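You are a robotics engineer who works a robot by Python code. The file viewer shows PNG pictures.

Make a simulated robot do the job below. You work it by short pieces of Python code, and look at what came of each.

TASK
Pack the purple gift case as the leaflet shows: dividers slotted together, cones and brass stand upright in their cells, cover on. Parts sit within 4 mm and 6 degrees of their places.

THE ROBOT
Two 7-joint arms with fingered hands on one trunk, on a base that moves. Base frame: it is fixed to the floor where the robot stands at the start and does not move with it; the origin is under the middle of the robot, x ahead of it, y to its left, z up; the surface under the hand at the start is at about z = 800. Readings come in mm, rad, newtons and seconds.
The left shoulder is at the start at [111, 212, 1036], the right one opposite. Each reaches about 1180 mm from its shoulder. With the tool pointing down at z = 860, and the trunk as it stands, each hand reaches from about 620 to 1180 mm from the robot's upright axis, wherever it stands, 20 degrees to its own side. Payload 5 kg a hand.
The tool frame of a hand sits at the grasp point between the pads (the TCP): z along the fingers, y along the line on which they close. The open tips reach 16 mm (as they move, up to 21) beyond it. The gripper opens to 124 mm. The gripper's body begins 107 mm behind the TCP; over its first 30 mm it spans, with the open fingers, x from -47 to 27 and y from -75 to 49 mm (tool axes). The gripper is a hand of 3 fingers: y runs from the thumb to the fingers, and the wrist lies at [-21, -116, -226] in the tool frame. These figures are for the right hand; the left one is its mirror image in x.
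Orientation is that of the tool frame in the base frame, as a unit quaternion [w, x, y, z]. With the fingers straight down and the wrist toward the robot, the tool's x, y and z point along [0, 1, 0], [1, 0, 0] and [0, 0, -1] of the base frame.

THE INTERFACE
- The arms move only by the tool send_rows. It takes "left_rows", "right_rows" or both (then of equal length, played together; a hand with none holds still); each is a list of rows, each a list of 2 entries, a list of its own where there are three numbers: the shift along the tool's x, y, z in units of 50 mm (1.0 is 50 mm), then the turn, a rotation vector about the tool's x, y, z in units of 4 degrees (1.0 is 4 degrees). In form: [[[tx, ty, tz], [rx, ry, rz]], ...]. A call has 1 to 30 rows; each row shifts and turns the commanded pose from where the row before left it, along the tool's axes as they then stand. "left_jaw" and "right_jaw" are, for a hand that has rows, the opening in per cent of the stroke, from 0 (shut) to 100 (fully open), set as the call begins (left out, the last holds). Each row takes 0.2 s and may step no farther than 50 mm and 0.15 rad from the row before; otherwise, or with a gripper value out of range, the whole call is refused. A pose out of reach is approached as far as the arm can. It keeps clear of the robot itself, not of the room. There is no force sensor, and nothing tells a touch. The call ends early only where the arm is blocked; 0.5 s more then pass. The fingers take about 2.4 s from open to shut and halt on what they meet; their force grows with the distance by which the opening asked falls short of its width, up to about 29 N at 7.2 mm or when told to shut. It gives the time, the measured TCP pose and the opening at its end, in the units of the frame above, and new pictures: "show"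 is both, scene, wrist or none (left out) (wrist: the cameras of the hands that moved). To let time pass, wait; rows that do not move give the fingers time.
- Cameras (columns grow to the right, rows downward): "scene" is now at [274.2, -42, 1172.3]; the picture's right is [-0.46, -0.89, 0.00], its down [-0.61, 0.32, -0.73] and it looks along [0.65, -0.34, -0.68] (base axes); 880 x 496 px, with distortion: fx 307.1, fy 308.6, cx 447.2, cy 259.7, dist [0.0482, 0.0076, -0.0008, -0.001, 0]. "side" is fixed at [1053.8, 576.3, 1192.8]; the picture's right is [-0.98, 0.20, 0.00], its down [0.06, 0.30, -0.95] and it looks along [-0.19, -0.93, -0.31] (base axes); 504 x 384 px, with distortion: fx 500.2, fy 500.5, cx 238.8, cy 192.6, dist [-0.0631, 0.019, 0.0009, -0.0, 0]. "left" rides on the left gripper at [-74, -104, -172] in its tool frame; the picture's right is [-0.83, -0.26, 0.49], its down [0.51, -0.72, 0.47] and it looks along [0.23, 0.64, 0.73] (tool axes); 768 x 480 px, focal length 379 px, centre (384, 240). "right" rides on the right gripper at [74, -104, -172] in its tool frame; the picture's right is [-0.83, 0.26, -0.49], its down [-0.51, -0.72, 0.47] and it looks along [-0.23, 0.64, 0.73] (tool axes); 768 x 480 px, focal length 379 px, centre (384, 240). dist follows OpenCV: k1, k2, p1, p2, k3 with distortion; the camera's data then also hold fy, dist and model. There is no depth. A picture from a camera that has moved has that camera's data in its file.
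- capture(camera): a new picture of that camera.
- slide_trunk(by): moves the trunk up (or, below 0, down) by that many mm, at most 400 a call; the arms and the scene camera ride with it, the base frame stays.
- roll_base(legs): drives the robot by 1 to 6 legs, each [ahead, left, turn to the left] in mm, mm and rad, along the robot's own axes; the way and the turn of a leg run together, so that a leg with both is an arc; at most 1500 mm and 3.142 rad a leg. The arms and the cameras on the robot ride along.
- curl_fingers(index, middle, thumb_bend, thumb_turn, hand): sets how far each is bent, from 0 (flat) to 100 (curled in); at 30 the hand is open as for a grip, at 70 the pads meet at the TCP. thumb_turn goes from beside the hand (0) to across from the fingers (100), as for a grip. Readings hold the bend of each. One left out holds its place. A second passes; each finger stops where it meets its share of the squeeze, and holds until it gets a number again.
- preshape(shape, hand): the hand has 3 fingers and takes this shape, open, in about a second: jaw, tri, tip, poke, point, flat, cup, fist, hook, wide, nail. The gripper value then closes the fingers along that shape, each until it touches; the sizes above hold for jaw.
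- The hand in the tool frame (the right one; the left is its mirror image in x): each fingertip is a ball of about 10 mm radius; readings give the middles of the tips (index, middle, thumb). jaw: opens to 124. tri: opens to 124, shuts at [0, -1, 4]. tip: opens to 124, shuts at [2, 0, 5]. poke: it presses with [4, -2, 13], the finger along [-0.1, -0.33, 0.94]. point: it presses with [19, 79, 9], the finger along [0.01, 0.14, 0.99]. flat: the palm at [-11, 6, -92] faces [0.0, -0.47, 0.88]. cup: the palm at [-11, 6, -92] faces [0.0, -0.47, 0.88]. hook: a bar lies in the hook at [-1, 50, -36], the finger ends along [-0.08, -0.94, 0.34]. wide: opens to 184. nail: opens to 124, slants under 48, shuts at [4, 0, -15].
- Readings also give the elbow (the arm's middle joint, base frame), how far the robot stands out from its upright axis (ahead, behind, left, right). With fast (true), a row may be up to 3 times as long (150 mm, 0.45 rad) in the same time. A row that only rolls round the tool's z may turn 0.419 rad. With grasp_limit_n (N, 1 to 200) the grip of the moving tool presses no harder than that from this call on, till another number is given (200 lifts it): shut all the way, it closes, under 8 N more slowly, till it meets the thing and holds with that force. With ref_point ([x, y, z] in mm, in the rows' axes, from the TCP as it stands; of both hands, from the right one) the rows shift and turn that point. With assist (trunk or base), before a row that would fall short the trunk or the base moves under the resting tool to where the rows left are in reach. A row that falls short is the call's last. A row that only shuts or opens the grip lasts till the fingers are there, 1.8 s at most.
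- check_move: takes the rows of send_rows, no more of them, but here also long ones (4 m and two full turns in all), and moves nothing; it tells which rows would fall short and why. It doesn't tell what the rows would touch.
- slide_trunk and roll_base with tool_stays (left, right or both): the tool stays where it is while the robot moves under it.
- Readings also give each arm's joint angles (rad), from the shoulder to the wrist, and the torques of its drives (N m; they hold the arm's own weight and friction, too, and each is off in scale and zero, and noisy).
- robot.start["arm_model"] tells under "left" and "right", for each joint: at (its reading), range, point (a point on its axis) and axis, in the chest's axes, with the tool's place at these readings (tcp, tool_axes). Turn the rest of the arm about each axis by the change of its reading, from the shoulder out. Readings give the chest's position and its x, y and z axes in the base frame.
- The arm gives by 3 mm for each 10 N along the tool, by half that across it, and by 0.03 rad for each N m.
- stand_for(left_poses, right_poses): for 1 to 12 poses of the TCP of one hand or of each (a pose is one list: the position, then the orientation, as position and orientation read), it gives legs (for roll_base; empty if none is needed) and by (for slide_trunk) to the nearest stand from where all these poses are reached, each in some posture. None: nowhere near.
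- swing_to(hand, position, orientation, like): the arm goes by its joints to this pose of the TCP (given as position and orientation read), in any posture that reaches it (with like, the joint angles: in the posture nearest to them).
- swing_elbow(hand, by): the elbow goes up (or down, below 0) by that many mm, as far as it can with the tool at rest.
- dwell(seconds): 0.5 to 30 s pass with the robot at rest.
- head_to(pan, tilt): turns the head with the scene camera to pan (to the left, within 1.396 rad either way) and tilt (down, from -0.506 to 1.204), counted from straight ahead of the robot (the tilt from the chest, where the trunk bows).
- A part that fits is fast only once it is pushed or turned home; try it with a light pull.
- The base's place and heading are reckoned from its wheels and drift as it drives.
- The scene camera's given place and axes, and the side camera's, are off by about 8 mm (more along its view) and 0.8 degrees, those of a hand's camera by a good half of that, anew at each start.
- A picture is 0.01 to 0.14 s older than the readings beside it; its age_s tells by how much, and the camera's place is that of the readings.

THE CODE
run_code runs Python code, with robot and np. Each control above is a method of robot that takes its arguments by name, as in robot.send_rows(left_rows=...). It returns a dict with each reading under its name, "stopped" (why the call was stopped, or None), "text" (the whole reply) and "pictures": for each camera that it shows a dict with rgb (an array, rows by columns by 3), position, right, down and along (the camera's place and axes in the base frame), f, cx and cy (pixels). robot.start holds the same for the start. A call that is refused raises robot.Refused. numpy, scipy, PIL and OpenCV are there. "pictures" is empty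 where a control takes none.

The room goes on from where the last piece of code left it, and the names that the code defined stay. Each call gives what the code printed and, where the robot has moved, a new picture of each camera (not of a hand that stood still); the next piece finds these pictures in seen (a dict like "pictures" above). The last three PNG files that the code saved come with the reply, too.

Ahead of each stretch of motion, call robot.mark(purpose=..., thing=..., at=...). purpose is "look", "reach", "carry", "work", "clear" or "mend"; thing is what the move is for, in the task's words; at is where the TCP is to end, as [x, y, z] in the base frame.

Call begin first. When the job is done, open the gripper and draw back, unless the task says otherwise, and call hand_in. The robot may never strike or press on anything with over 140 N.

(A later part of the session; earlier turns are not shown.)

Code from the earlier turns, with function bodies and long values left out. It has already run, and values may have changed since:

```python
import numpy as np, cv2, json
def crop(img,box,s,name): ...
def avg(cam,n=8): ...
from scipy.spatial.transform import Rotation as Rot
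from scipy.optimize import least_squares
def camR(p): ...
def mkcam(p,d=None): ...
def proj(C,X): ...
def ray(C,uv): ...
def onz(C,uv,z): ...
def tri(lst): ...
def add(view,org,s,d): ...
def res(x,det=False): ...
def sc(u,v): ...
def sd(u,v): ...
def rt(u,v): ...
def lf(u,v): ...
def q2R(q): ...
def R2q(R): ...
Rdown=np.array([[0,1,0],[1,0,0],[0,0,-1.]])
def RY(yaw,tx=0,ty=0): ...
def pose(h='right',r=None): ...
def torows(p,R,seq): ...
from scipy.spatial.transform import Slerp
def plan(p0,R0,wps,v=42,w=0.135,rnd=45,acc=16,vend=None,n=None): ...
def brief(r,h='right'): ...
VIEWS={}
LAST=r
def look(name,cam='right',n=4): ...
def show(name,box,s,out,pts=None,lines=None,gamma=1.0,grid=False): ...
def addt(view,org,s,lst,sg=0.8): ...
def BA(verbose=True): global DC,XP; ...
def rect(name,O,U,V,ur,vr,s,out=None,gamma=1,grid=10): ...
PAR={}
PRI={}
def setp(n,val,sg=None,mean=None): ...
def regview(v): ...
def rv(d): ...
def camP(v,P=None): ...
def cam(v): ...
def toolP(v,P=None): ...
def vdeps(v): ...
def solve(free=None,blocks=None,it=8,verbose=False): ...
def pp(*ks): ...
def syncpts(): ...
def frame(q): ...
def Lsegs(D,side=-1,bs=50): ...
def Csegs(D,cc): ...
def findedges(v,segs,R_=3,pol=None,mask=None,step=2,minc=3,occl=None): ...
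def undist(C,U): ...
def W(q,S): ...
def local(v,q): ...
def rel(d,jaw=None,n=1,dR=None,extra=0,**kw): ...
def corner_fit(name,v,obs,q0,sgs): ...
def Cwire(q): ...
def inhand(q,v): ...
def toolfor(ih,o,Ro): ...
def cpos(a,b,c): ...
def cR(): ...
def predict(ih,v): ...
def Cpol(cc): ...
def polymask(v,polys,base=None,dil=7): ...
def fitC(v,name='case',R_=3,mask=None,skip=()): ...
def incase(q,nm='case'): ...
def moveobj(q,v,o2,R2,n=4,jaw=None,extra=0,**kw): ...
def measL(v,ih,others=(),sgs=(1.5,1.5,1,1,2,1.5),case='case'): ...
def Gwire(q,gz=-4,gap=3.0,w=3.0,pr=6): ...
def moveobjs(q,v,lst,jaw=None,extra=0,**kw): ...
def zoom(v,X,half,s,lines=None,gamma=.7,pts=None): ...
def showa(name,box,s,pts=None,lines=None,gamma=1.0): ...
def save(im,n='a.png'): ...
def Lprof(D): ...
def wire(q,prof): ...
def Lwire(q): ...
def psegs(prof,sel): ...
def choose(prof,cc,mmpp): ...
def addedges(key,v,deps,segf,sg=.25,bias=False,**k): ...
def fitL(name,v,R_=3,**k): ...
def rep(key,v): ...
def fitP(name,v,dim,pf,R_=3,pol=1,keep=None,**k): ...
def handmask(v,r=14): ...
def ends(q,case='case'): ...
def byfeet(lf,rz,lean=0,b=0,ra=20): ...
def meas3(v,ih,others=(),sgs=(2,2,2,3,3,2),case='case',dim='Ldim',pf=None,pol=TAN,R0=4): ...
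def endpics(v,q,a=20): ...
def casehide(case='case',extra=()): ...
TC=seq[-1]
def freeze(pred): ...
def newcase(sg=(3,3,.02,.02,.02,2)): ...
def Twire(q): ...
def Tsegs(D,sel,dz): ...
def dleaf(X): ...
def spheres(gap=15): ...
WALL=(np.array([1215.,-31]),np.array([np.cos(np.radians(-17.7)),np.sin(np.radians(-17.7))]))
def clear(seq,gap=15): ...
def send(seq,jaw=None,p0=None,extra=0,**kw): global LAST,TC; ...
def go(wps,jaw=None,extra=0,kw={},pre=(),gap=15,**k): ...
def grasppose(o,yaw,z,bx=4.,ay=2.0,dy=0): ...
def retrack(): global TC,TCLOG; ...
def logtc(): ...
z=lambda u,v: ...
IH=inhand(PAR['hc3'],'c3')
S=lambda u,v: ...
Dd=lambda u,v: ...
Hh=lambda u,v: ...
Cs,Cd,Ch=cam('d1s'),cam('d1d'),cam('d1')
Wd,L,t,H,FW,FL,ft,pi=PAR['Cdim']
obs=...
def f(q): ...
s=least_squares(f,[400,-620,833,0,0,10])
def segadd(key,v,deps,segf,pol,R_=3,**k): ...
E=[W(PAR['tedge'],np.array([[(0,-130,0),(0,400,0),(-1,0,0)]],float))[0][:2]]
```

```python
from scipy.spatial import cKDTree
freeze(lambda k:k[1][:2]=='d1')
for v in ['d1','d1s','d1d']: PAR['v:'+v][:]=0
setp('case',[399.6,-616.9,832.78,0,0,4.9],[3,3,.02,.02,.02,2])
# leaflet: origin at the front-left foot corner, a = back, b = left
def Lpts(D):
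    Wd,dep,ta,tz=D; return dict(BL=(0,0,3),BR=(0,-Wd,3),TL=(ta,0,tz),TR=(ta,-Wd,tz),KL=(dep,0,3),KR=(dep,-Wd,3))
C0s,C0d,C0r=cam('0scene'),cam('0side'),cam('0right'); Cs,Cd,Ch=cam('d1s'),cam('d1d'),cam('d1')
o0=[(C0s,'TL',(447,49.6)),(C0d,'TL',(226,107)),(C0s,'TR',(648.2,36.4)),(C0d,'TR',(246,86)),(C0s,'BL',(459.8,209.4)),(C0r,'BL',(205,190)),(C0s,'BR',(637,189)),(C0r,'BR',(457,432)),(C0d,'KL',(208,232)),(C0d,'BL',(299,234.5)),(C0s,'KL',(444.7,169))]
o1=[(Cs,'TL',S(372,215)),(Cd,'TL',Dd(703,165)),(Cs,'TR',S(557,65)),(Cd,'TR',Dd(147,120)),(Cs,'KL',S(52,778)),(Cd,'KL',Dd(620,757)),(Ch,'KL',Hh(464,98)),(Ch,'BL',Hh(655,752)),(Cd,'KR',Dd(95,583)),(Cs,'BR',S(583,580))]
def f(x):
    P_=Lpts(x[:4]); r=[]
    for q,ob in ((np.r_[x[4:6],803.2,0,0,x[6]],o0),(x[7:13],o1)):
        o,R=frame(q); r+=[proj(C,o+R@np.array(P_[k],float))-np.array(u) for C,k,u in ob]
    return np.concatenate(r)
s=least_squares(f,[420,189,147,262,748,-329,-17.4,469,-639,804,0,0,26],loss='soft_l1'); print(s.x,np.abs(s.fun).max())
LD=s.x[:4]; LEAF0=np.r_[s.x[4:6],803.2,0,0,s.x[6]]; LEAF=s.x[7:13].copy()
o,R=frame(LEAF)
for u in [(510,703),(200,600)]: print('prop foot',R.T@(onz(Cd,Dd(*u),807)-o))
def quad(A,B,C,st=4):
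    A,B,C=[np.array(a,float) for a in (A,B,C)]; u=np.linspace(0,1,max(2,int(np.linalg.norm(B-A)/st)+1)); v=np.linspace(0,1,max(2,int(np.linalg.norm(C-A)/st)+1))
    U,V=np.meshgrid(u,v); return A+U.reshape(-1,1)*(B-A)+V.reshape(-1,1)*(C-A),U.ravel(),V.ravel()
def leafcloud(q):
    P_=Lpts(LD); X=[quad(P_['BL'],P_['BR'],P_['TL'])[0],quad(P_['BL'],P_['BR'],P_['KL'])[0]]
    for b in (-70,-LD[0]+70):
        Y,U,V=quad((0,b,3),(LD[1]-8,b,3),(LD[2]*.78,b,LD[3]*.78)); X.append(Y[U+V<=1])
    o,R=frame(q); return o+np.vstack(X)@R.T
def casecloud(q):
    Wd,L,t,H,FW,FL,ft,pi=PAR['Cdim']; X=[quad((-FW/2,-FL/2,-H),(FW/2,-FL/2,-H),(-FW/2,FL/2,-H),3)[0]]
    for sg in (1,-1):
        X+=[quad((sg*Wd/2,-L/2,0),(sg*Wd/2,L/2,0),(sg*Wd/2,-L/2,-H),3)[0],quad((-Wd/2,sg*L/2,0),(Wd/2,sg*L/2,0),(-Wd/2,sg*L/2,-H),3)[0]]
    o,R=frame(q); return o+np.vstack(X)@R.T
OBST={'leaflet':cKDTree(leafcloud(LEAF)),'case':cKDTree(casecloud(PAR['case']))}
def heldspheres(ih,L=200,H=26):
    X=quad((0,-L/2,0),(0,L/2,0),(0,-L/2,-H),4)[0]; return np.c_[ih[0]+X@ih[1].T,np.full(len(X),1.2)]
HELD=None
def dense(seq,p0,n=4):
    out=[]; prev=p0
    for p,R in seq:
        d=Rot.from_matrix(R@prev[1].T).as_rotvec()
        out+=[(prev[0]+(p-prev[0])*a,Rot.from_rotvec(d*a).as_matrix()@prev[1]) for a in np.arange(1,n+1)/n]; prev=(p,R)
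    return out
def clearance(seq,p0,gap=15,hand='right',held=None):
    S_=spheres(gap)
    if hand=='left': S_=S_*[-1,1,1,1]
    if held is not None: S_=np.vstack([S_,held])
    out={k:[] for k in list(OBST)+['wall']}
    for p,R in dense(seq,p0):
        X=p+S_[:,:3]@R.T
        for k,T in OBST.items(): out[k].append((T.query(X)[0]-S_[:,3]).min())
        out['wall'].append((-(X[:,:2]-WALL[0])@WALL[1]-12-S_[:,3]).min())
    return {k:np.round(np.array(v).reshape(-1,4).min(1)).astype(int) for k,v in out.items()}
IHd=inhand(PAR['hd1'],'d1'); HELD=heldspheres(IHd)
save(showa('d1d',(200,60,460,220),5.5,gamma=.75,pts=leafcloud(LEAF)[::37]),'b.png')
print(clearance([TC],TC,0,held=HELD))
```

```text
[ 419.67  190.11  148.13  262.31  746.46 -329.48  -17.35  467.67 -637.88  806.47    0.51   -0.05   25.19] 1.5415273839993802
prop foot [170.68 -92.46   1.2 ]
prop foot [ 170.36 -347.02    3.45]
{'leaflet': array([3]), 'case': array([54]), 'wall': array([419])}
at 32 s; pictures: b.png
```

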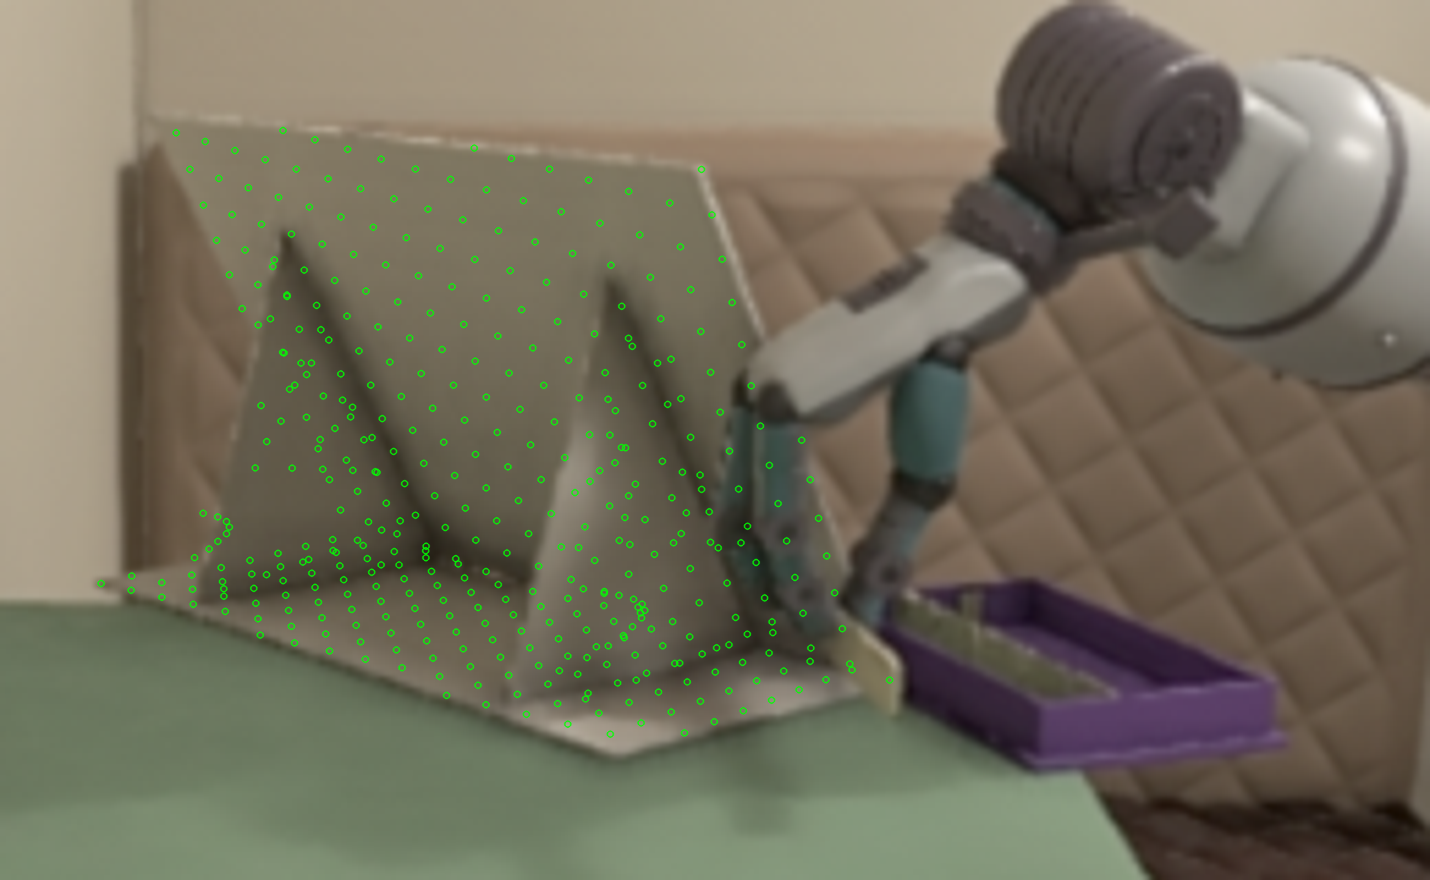

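```python
def go(wps,jaw=None,extra=0,kw={},pre=(),gap=15,minc=10,ignore=(),dry=False,skip=0,**k):
    p,R=pre[-1] if pre else TC; seq=list(pre)+plan(p,R,wps,**k); c=clearance(seq,TC,gap,held=HELD)
    print('rows',len(seq),{a:int(b[skip:].min()) for a,b in c.items()})
    bad=[a for a,b in c.items() if a not in ignore and b[skip:].min()<minc]
    if dry or bad:
        print(c)
        assert not bad, bad
        return seq
    return send(seq,jaw,extra=extra,**kw)
o,RL_=frame(LEAF); back=RL_[:,0]*[1,1,0]; left=RL_[:,1]*[1,1,0]
p,R=TC
end=p+back*14+left*100+[0,0,5]
robot.mark(purpose='mend',thing='long divider',at=list(end))
r=go([(p+back*14+left*4+[0,0,-1],R),(p+back*14+left*70,R),(end,R)],gap=0,v=16,acc=4,vend=8,rnd=8,minc=2)
look('e0'); look('e0s','scene'); look('e0d','side')
save(np.hstack([showa(v,(560,130,820,330),3,gamma=.75) for v in ('d1s','e0s')]),'a.png')
```

```text
rows 10 {'leaflet': 3, 'case': 35, 'wall': 415}
t 34.1 stop None p [ 505.7 -462.3  872. ] rpy [-0.47 -1.1  -9.97] gap 0.0 tips [[8.6, 8.9, 4.5], [-16.0, 7.4, 3.9], [0.0, -9.0, 2.6]] elbow [27.8, -673.0, 939.7]
   reading-cmd [ 0.14  1.95 -0.73] [-0.25 -0.05  0.22]
at 34 s; pictures: scene, right, side, a.png
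```

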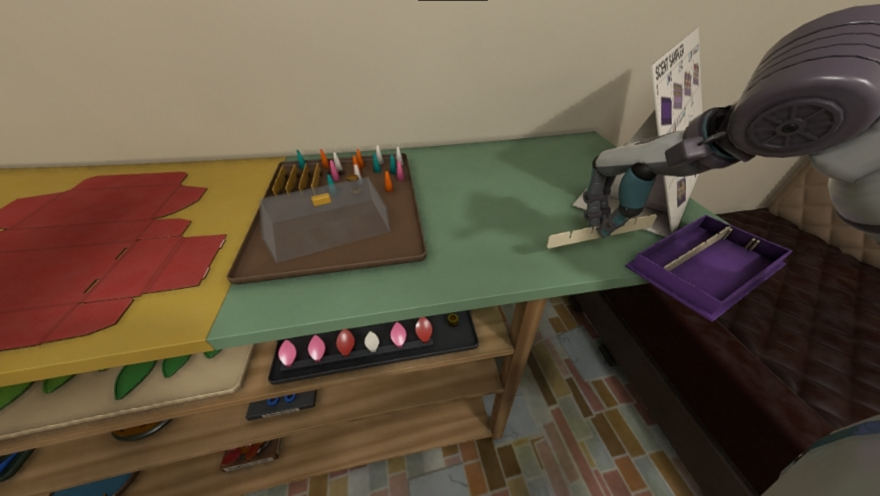

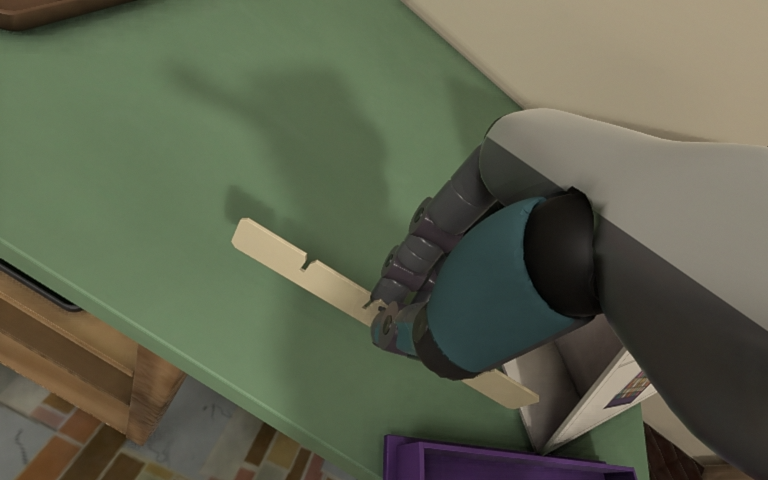

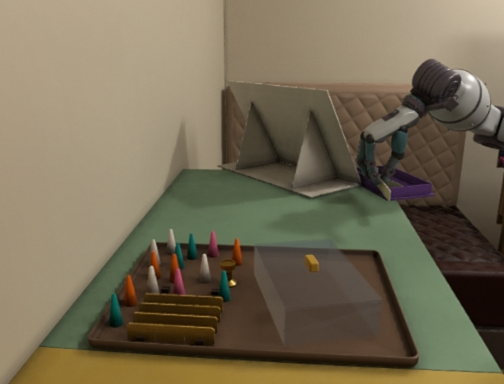

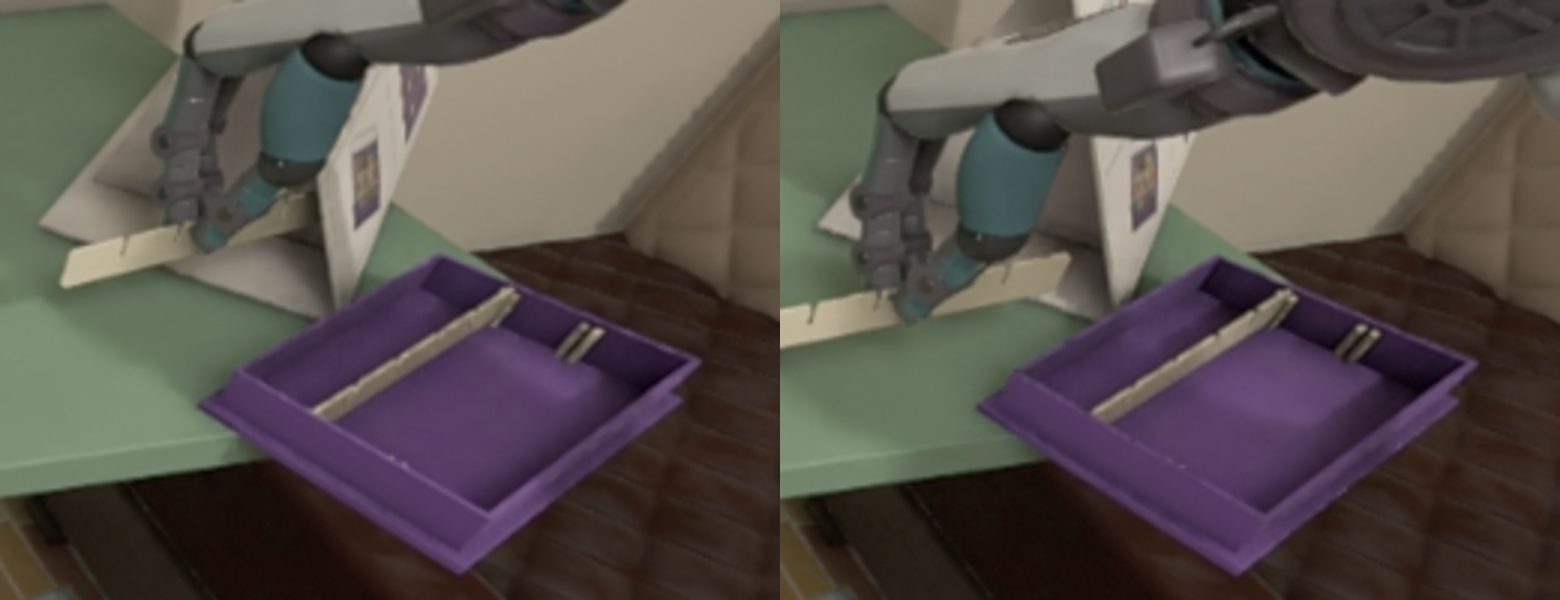

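```python
logtc()
for v in ('e0s','e0d'): VIEWS[v]['with']='e0'
setp('he0',predict(IH,'e0'),[3,3,2,2,5,3])
for R_ in (6,3,1.5):
    fitL('he0','e0',R_,pol=(1,-.3,.4)); solve(free=['he0'])
rep('he0','e0'); IH=inhand(PAR['he0'],'e0'); print(IH[0],np.degrees(Rot.from_matrix(Rdown@IH[1]).as_rotvec())); HELD=heldspheres(IH)
for R_ in (5,3,2):
    fitC('e0',R_=R_,mask=polymask('e0',[[(460,-625,803),(500,-625,803),(460,-660,803),(500,-660,803)]]))
    fitC('e0s',R_=2,skip=(2,3,9,1,8,6))
    solve(free=['case','v:e0','v:e0s'])
rep('case','e0'); rep('case','e0s'); pp('case','v:e0','v:e0s')
OBST['case']=cKDTree(casecloud(PAR['case']))
save(showa('e0',(370,340,670,480),5,gamma=.75,lines=Cwire(PAR['case'])[:3]),'a.png')
pa,Ra=toolfor(IH,cpos(-85,0,17.5),cR()); print(pa,Rot.from_matrix(Ra@Rdown.T).as_euler('xyz',degrees=True))
p,R=TC
wp=[((420,-470,915),RY(-3)),(pa+[0,10,62],Ra),(pa,Ra)]
seq=go(wp,gap=0,v=36,acc=10,vend=5,dry=True,minc=0)
print(robot.check_move(right_rows=torows(*TC,seq))['text'])
```

```text
he0 e0 0:0.82(1) 1:-0.00(16) 16:-0.07(1) 17:-0.05(5) 19:0.02(40) 20:-0.25(2) 21:-0.07(5) 22:0.19(1) 23:0.13(5) 24:-0.41(2) 25:-0.01(42) 26:0.24(2) 27:0.01(13) 28:0.02(2) 29:-0.01(105) 30:-0.04(2) 31:-0.14(10)
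[-5.74 -0.73 -3.01] [-0.68  3.54 -2.91]
case e0 1:-0.20(19) 2:-0.01(81) 3:0.50(16) 5:0.76(24) 7:1.67(1)
case e0s 0:0.03(38) 5:0.30(49) 7:0.26(45) 10:0.00(45)
case [ 398.46 -615.5   832.79    0.     -0.      4.41] ± [0.11 0.11 0.02 0.02 0.02 0.06]
v:e0 [ 0.04  0.01 -0.12 -0.12 -0.23 -0.04] ± [0.07 0.03 0.11 0.06 0.11 0.04]
v:e0s [ 0.56 -4.16  0.86  0.32 -0.02 -0.13] ± [0.81 0.54 0.8  0.06 0.11 0.07]
[ 313.88 -616.2   847.38] [ 0.59 -3.56  7.3 ]
rows 14 {'leaflet': 58, 'case': 4, 'wall': 478}
{'leaflet': array([ 58,  60,  65,  77,  95, 109, 118, 124, 133, 139, 131, 126, 122, 121]), 'case': array([26, 26, 29, 40, 52, 56, 55, 53, 49, 37, 24, 12,  6,  4]), 'wall': array([478, 485, 499, 522, 547, 567, 581, 593, 604, 612, 615, 614, 614, 613])}
every row is in reach
right fingertips at the last pose, as now bent (base frame): [[321.0, -607.0, 843.0], [324.0, -631.0, 843.0], [305.0, -617.0, 843.0]]
at 34 s; pictures: scene, side, a.png
```

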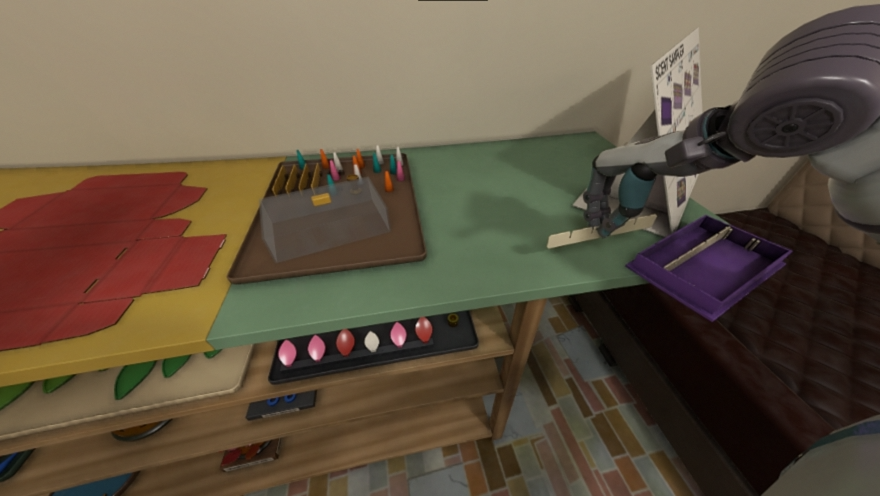

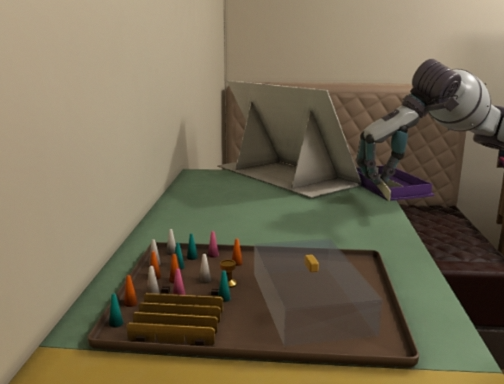

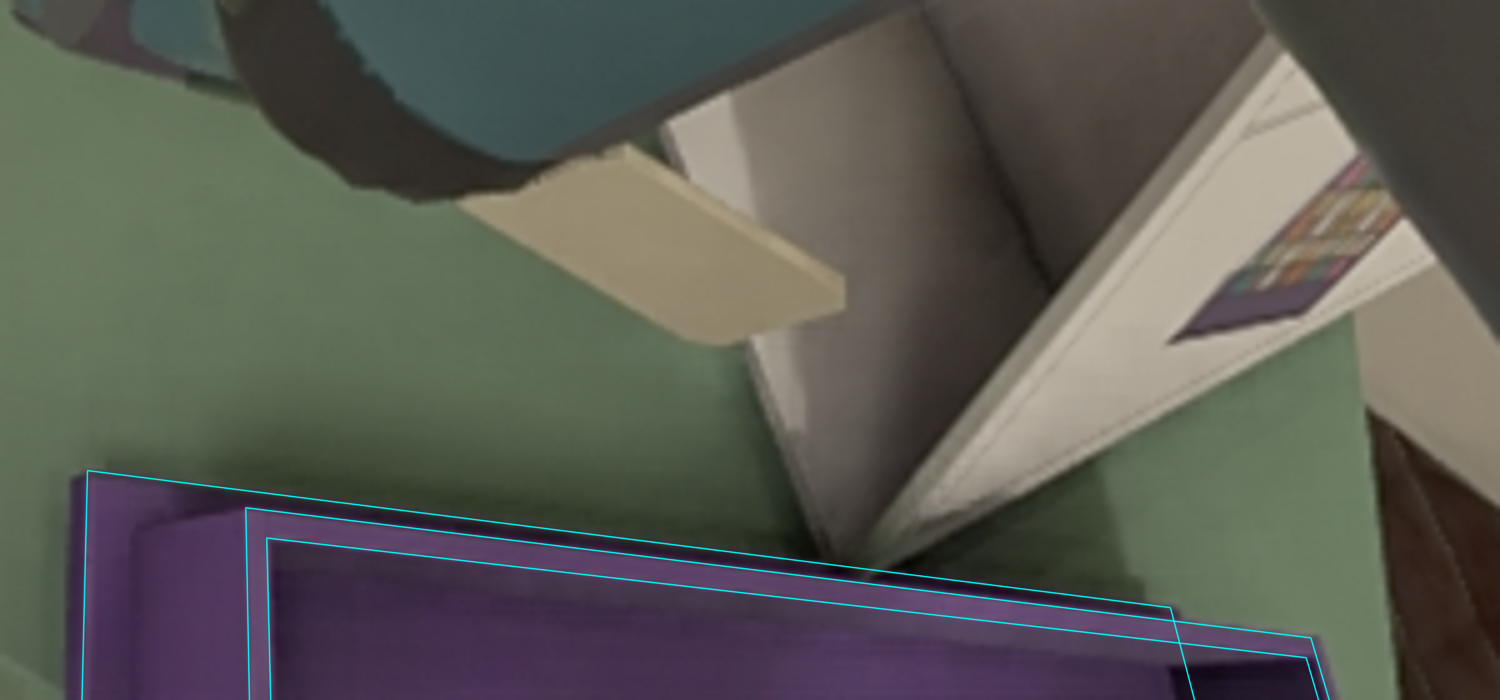

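```python
pa,Ra=toolfor(IH,cpos(-72,0,42),cR()@rv([0,-4,0]))
robot.mark(purpose='mend',thing='purple gift case',at=list(pa))
r=go([((420,-470,915),RY(-3)),(pa+[0,10,38],Ra),(pa,Ra)],gap=0,v=36,acc=10,vend=6); logtc()
newcase(sg=(3,3,.02,.02,.02,2))
q=meas3('e1',IH,R0=6,pol=(1,.2,.2)); ends(q)
save(showa('e1',(130,100,640,460),3,gamma=.75,lines=Cwire(PAR['case'])[:3]+Lwire(q)),'a.png')
```

```text
rows 13 {'leaflet': 58, 'case': 16, 'wall': 478}
t 37.0 stop None p [ 329.1 -615.3  871.6] rpy [ 0.27 -7.57  7.05] gap 0.0 tips [[8.6, 8.9, 4.5], [-16.0, 8.5, 4.9], [0.0, -9.0, 2.6]] elbow [-114.4, -547.8, 773.3]
   reading-cmd [ 2.06 -0.11 -0.33] [-0.12 -0.03 -0.29]
case e1 0:0.22(54) 2:0.13(42) 3:0.00(43) 6:-0.30(58) 8:0.93(1) 10:0.26(137)
he1 e1 0:0.25(1) 1:0.01(17) 16:-0.33(1) 19:-0.06(39) 20:-0.07(2) 21:0.10(5) 22:0.15(1) 23:-0.02(5) 24:-0.91(2) 25:0.02(42) 26:-0.23(2) 27:-0.10(13) 28:-0.21(2) 29:0.04(104) 30:0.34(2) 31:-0.11(15)
he1 e1s 25:0.03(8) 27:-0.07(6) 29:-0.11(26)
he1 e1d 25:0.44(4) 27:0.07(2) 29:-0.25(12)
v:e1 [0.1  2.   0.25 0.05 0.06 0.05] ± [0.11 0.17 0.21 0.09 0.06 0.06]
v:e1d [-0.52 -1.44 -0.95  0.   -0.    0.  ] ± [0.56 0.82 0.31 0.   0.   0.  ]
inhand [-6.68 -1.37 -2.06] sd [0.12 0.17 0.2  0.1  0.15 0.06]
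in case [-70.19   0.76  40.91   1.24  -3.5   -0.36] left foot [-68.07  97.3   17.2 ] right foot [-69.15 -94.65  13.  ]
at 37 s; pictures: scene, right, side, a.png
```

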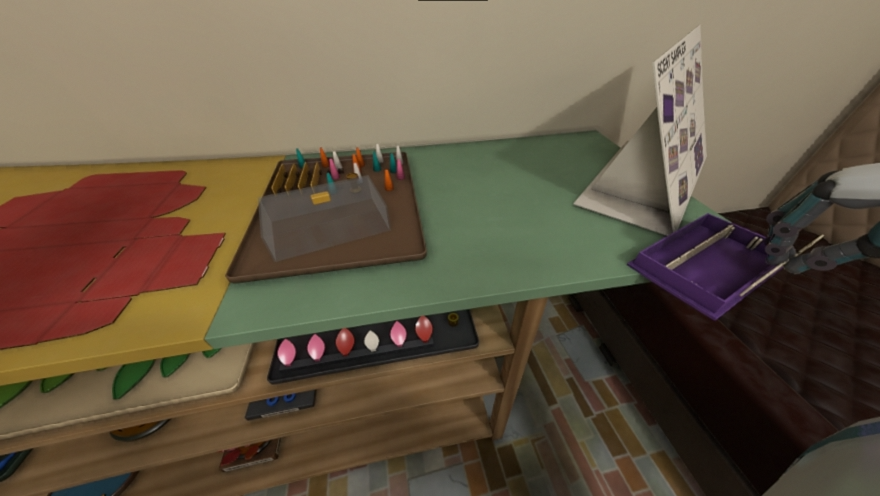

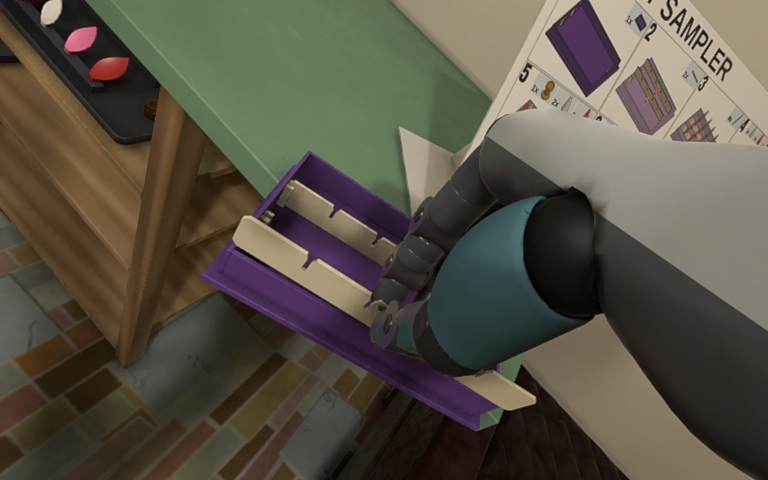

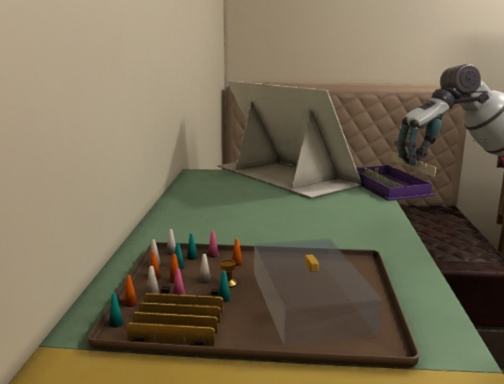

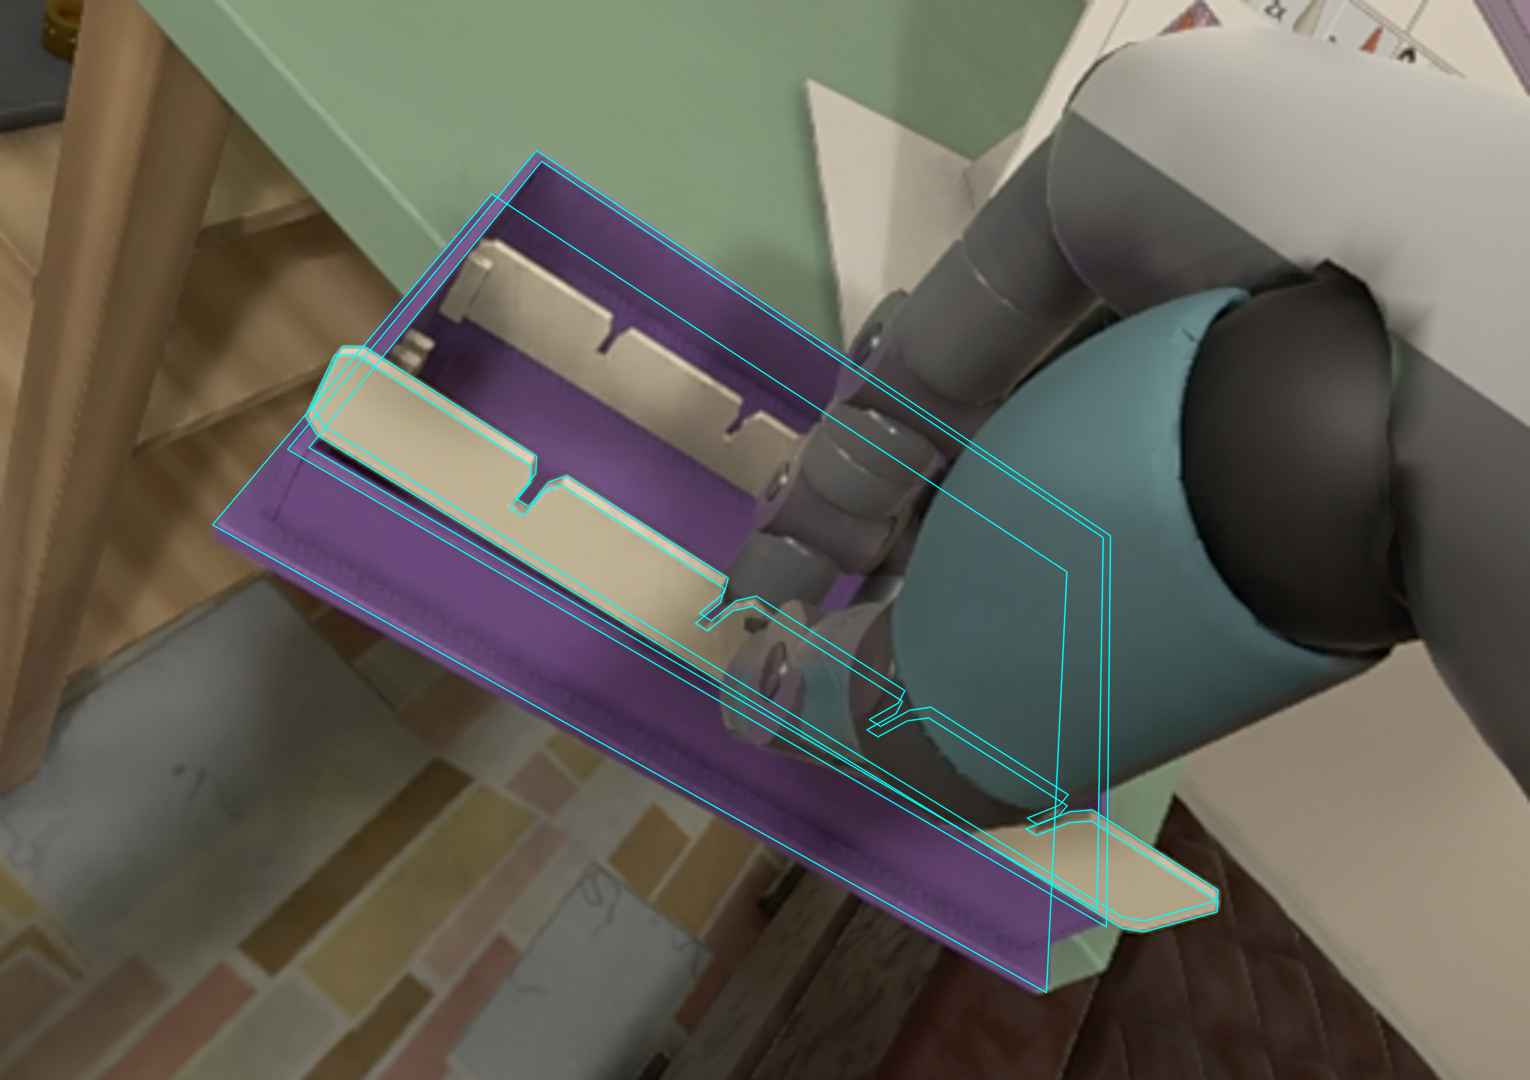

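```python
lst=[(-71.5,0,37,.8,-4,0),(-72,0,30,.3,-4,0),(-72,0,23,0,-4,0),(-71.5,0,19.8,0,-4,0),(-68,0,19.5,0,-4,0)]+[(-68+d,d*.15,19.5,0,-4,0) for d in (4,9,15,21,27,32,36,38)]
robot.mark(purpose='mend',thing='purple gift case',at=list(cpos(-29,12,17)))
r,IH=moveobjs(PAR['he1'],'e1',lst)
look('e2'); look('e2s','scene'); look('e2d','side')
for v in ('e2s','e2d'): VIEWS[v]['with']='e2'
```

```text
t 40.0 stop None p [ 366.  -608.2  850.6] rpy [-0.85 -7.91  7.62] gap 0.0 tips [[8.6, 8.9, 4.5], [-16.0, 8.5, 4.9], [0.0, -9.0, 2.6]] elbow [-97.9, -553.8, 771.3]
   reading-cmd [-0.98 -1.15  0.26] [ 0.05  0.11 -0.19]
at 40 s; pictures: scene, right, side
```

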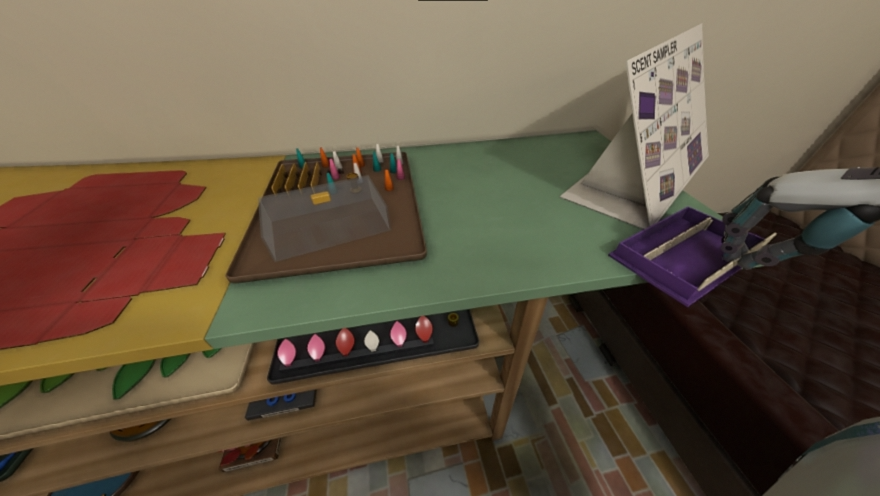

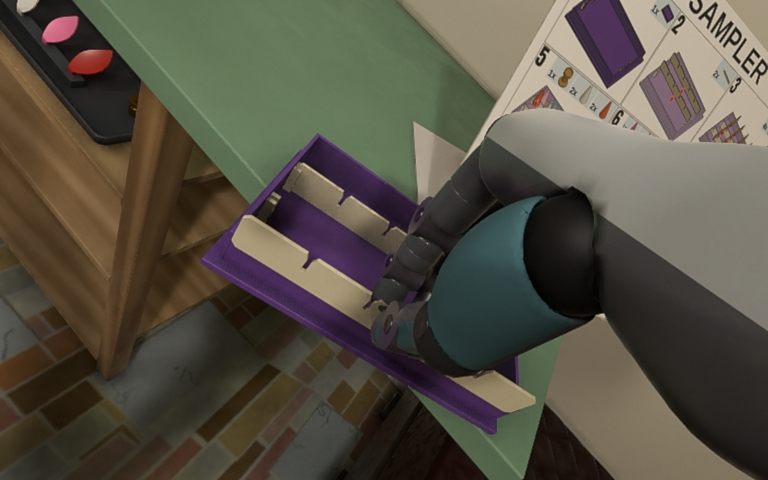

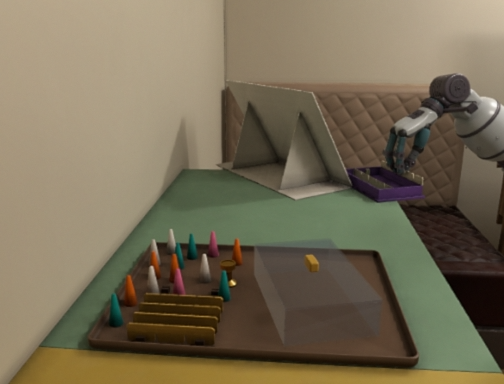

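```python
save(showa('e2s',(540,10,800,320),4,gamma=.75),'a.png')
save(showa('e2d',(200,60,460,220),5.5,gamma=.75),'b.png')
```

```text
at 40 s; pictures: a.png, b.png
```

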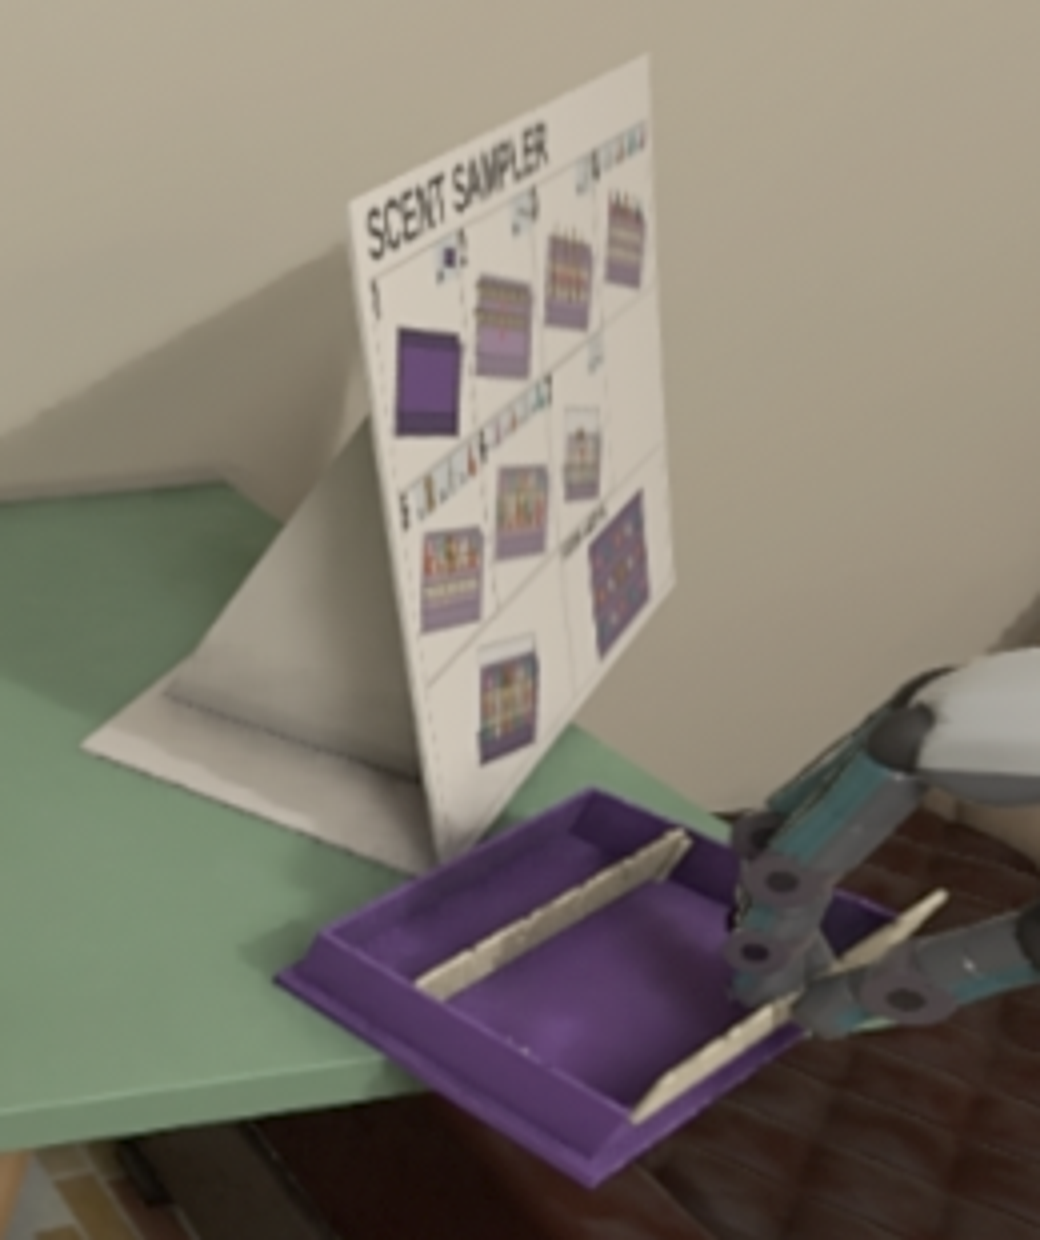

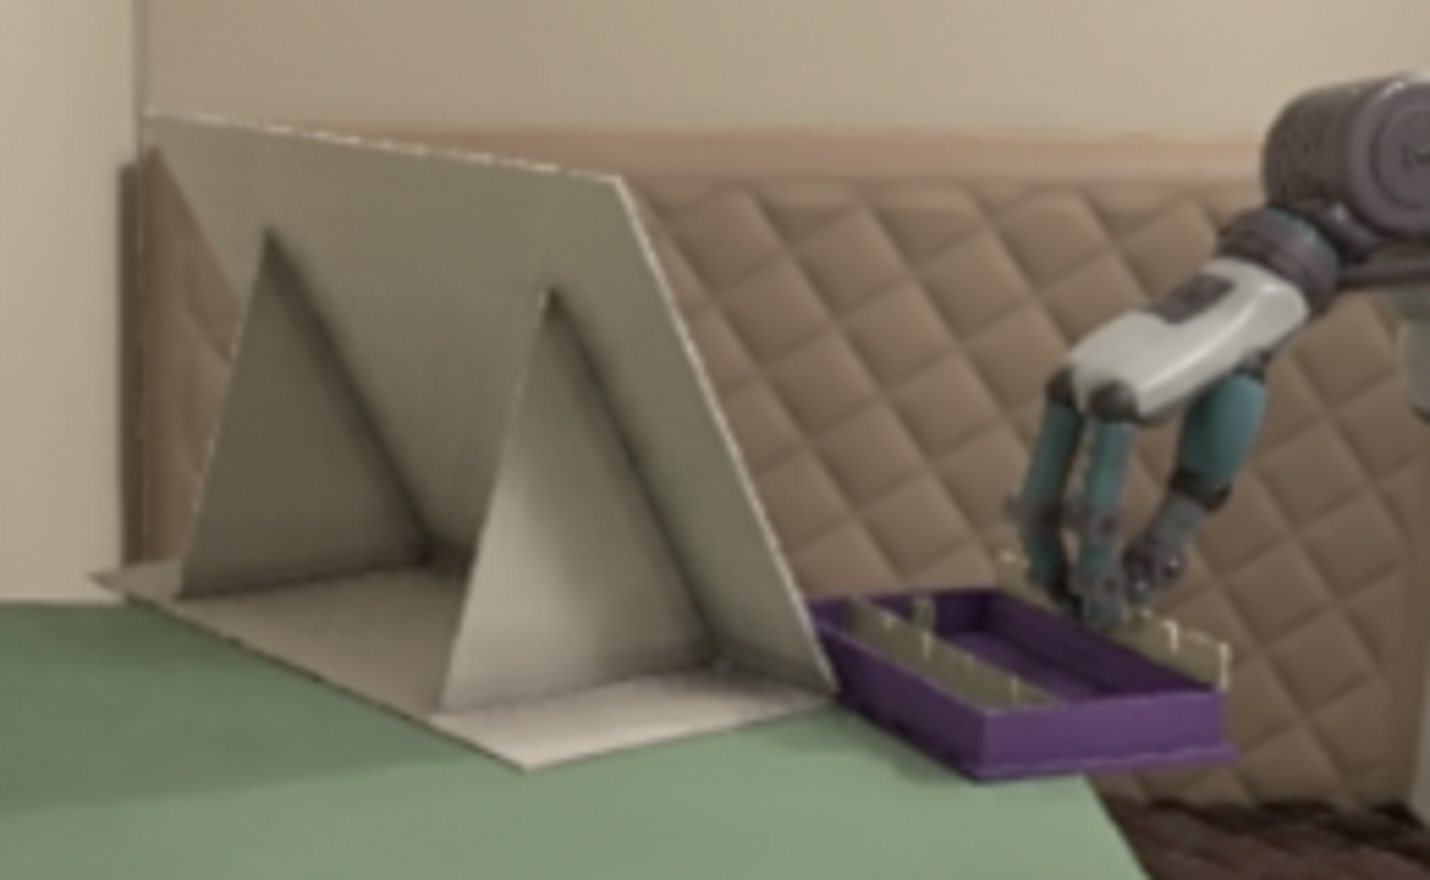

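```python
S=lambda u,v:np.array([540+u/4,10+v/4])
def fitleaf(ob,q0):
    P_=Lpts(LD)
    def f(q):
        o,R=frame(q); return np.r_[np.concatenate([proj(C,o+R@np.array(P_[k],float))-np.array(u) for C,k,u in ob]),(q[2]-804)/2,q[3:5]/.5]
    s=least_squares(f,q0,loss='soft_l1'); print(s.x,s.fun); return s.x
Cs,Cd,Ch=cam('e2s'),cam('e2d'),cam('e2')
LEAF=fitleaf([(Cs,'TL',S(349,205)),(Cs,'TR',S(648,53)),(Cs,'BR',S(677,582)),(Cs,'KL',S(80,745)),(Cd,'TL',Dd(620,178)),(Cd,'TR',Dd(143,113)),(Cd,'KL',Dd(527,769)),(Cd,'KR',Dd(86,575)),(Cd,'BL',Dd(840,695)),(Ch,'KL',(414,122))],LEAF)
OBST['leaflet']=cKDTree(leafcloud(LEAF))
newcase(); PAR['case'][:3]=cpos(34,5,0); PRI['case']=(PAR['case'].copy(),np.array([9,9,.02,.02,.02,4]))
for R_ in (6,3,2):
    fitC('e2',R_=R_,mask=polymask('e2',[Lwire(predict(IH,'e2'))])); fitC('e2s',R_=3,skip=(2,3,9,1,8,6),mask=handmask('e2s')); solve(free=['case','v:e2','v:e2s'])
pp('case'); OBST['case']=cKDTree(casecloud(PAR['case']))
al=np.arctan2(LD[2],LD[3]-3)
def leafgrip(q,sl=125,inside=16,tilt=35,back=0):
    o,R=frame(q); s_=R@np.array([np.sin(al),0,np.cos(al)]); n_=R@np.array([-np.cos(al),0,np.sin(al)]); b_=R[:,1]
    z=-np.cos(np.radians(tilt))*b_-np.sin(np.radians(tilt))*s_; y=-n_
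    return o+R@[0,0,3]+s_*sl-b_*inside-n_*1.5-z*back,np.stack([np.cross(y,z),y,z],1)
pL,RL=pose('left')
g=leafgrip(LEAF); pre=leafgrip(LEAF,back=70); g0=leafgrip(LEAF0)
print(g[0],pre[0],g0[0])
mid=Slerp([0,1],Rot.from_matrix([RL,pre[1]]))(.6).as_matrix()
sL=plan(pL,RL,[((640,-150,1060),mid),pre])
print(len(sL),clearance(sL,(pL,RL),50,'left'))
print(robot.check_move(left_rows=torows(pL,RL,sL[1::2]+[pre,g,g0]))['text'])
```

```text
[ 501.89 -621.37  803.52   -0.17    0.41   19.48] [-0.03 -0.17  0.16 -0.31 -0.39  0.1   0.91 -0.24 -0.24  0.82 -0.06  0.49  0.27 -0.67  0.33 -0.04 -0.19  0.78 -0.09 -0.31 -0.24 -0.35  0.82]
case [ 430.58 -606.81  832.79   -0.     -0.01    4.41] ± [0.58 0.56 0.02 0.02 0.02 0.14]
[ 567.54 -614.76  913.91] [ 567.39 -553.88  948.46] [ 802.11 -363.63  913.99]
26 {'leaflet': array([858, 839, 809, 776, 745, 713, 682, 651, 620, 581, 539, 498, 457, 417, 377, 338, 301, 264, 228, 192, 156, 121,  87,  58,  43,  38]), 'case': array([886, 869, 843, 815, 778, 738, 699, 659, 620, 581, 543, 506, 469, 433, 396, 358, 321, 285, 251, 219, 190, 167, 147, 131, 121, 118]), 'wall': array([530, 526, 521, 515, 509, 503, 497, 491, 485, 479, 473, 467, 461, 455, 450, 445, 440, 435, 430, 425, 421, 416, 411, 406, 403, 402])}
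every row is in reach
left fingertips at the last pose, as now bent (base frame): [[864.0, -392.0, 883.0], [858.0, -376.0, 865.0], [744.0, -348.0, 948.0]]
at 40 s; pictures: scene, side
```

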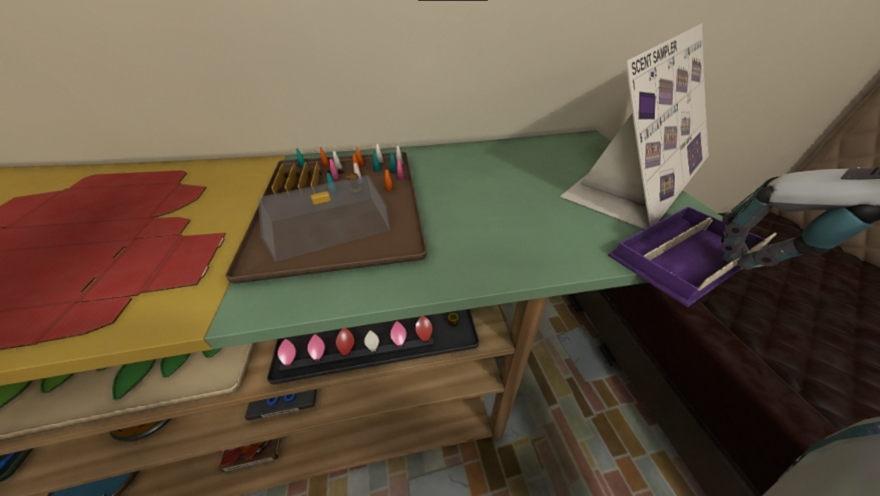

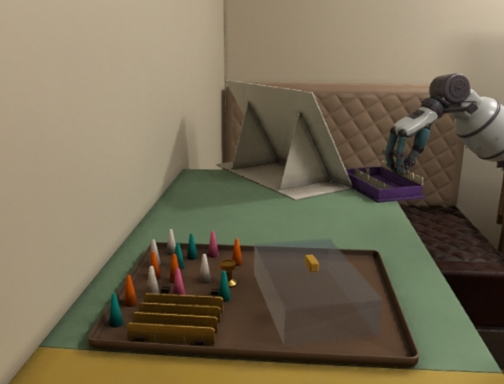

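```python
def sendL(seq,p0,jaw=None,extra=0,**kw):
    global LAST
    rows=torows(*p0,seq)+[[[0,0,0],[0,0,0]]]*extra
    a=dict(left_rows=rows,**kw)
    if jaw is not None: a['left_jaw']=float(jaw)
    r=robot.send_rows(**a); LAST=r; brief(r,'left'); print(r['left_joint angles'],'right',r['right_position'],r['right_elbow'])
    if r['stopped']: print(r['text'])
    return r
robot.mark(purpose='mend',thing='leaflet',at=list(pre[0]))
r=sendL(sL[:17],(pL,RL),jaw=35)
```

```text
t 43.8 stop None p [ 623.1 -250.8 1031.7] rpy [-37.79  20.03  19.72] gap 42.2 tips [[-7.5, 31.0, 5.2], [15.1, 30.9, 5.2], [0.1, -33.3, 3.8]] elbow [584.9, 285.7, 1065.3]
[2.278, 0.225, -1.171, 1.988, 1.178, -1.644, 2.346] right [367.1, -607.9, 850.0] [-101.6, -553.8, 769.1]
at 44 s; pictures: scene, left, side
```

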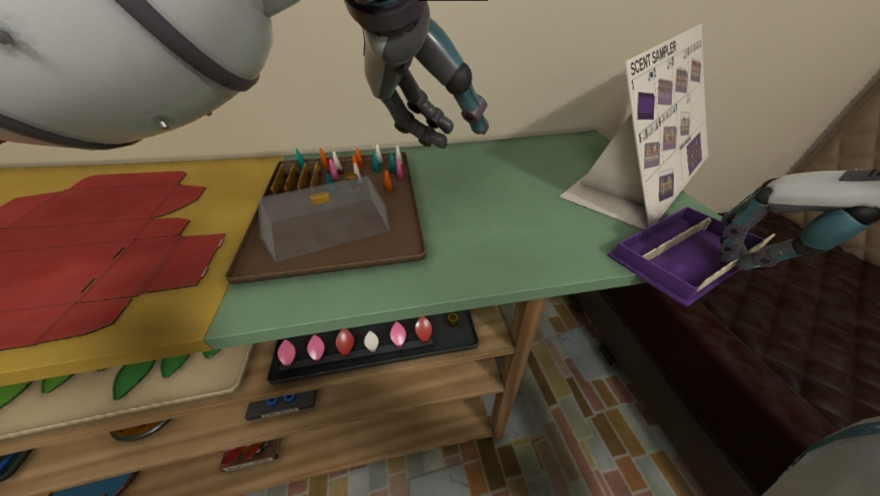

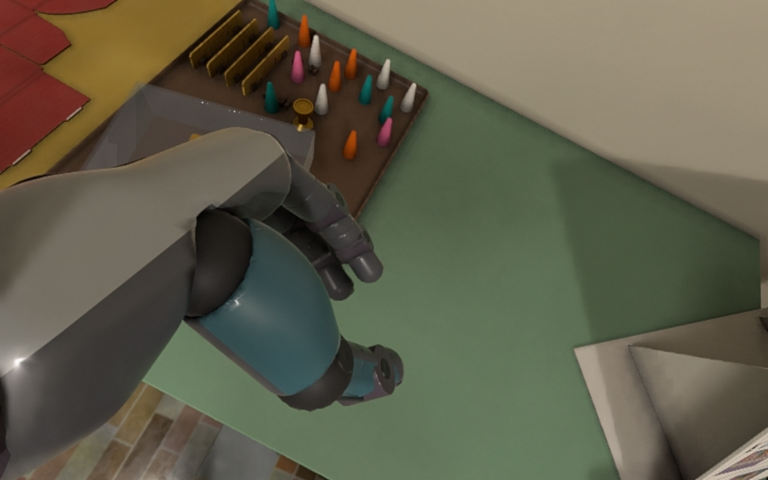

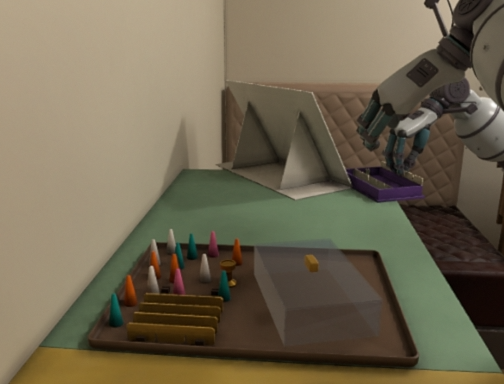

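```python
look('f0','left')
p0=sL[16]
pre=leafgrip(LEAF,back=50)
s2=plan(*p0,[leafgrip(LEAF,back=110),pre],vend=8)
print(clearance(s2,p0,42,'left')['leaflet'])
r=sendL(s2,p0); TL_=pre
look('f1','left')
o,R=frame(LEAF); P_=Lpts(LD); e=[[o+R@np.array(P_[a],float)*t+R@np.array(P_[b],float)*(1-t) for t in np.linspace(0.3,1,8)] for a,b in (('BL','TL'),('BL','KL'))]
pl,Rl=pose('left')
save(showa('f1',(168,100,768,480),2.2,lines=e,pts=[pl+Rl@np.array(t) for t in LAST['left_fingertips']]+[g[0]],gamma=.8))
```

```text
[294 272 238 201 165 129  96  68  46  33  27  25]
t 46.8 stop None p [ 570.6 -573.5  937.4] rpy [-55.34  30.03  19.55] gap 42.2 tips [[-7.5, 31.0, 5.2], [15.1, 30.9, 5.2], [0.1, -33.3, 3.8]] elbow [552.7, 30.0, 1075.7]
[2.337, -0.311, -1.517, 1.546, 0.929, -1.229, 2.887] right [367.0, -607.5, 850.4] [-100.4, -552.1, 767.9]
at 47 s; pictures: scene, left, side, a.png
```

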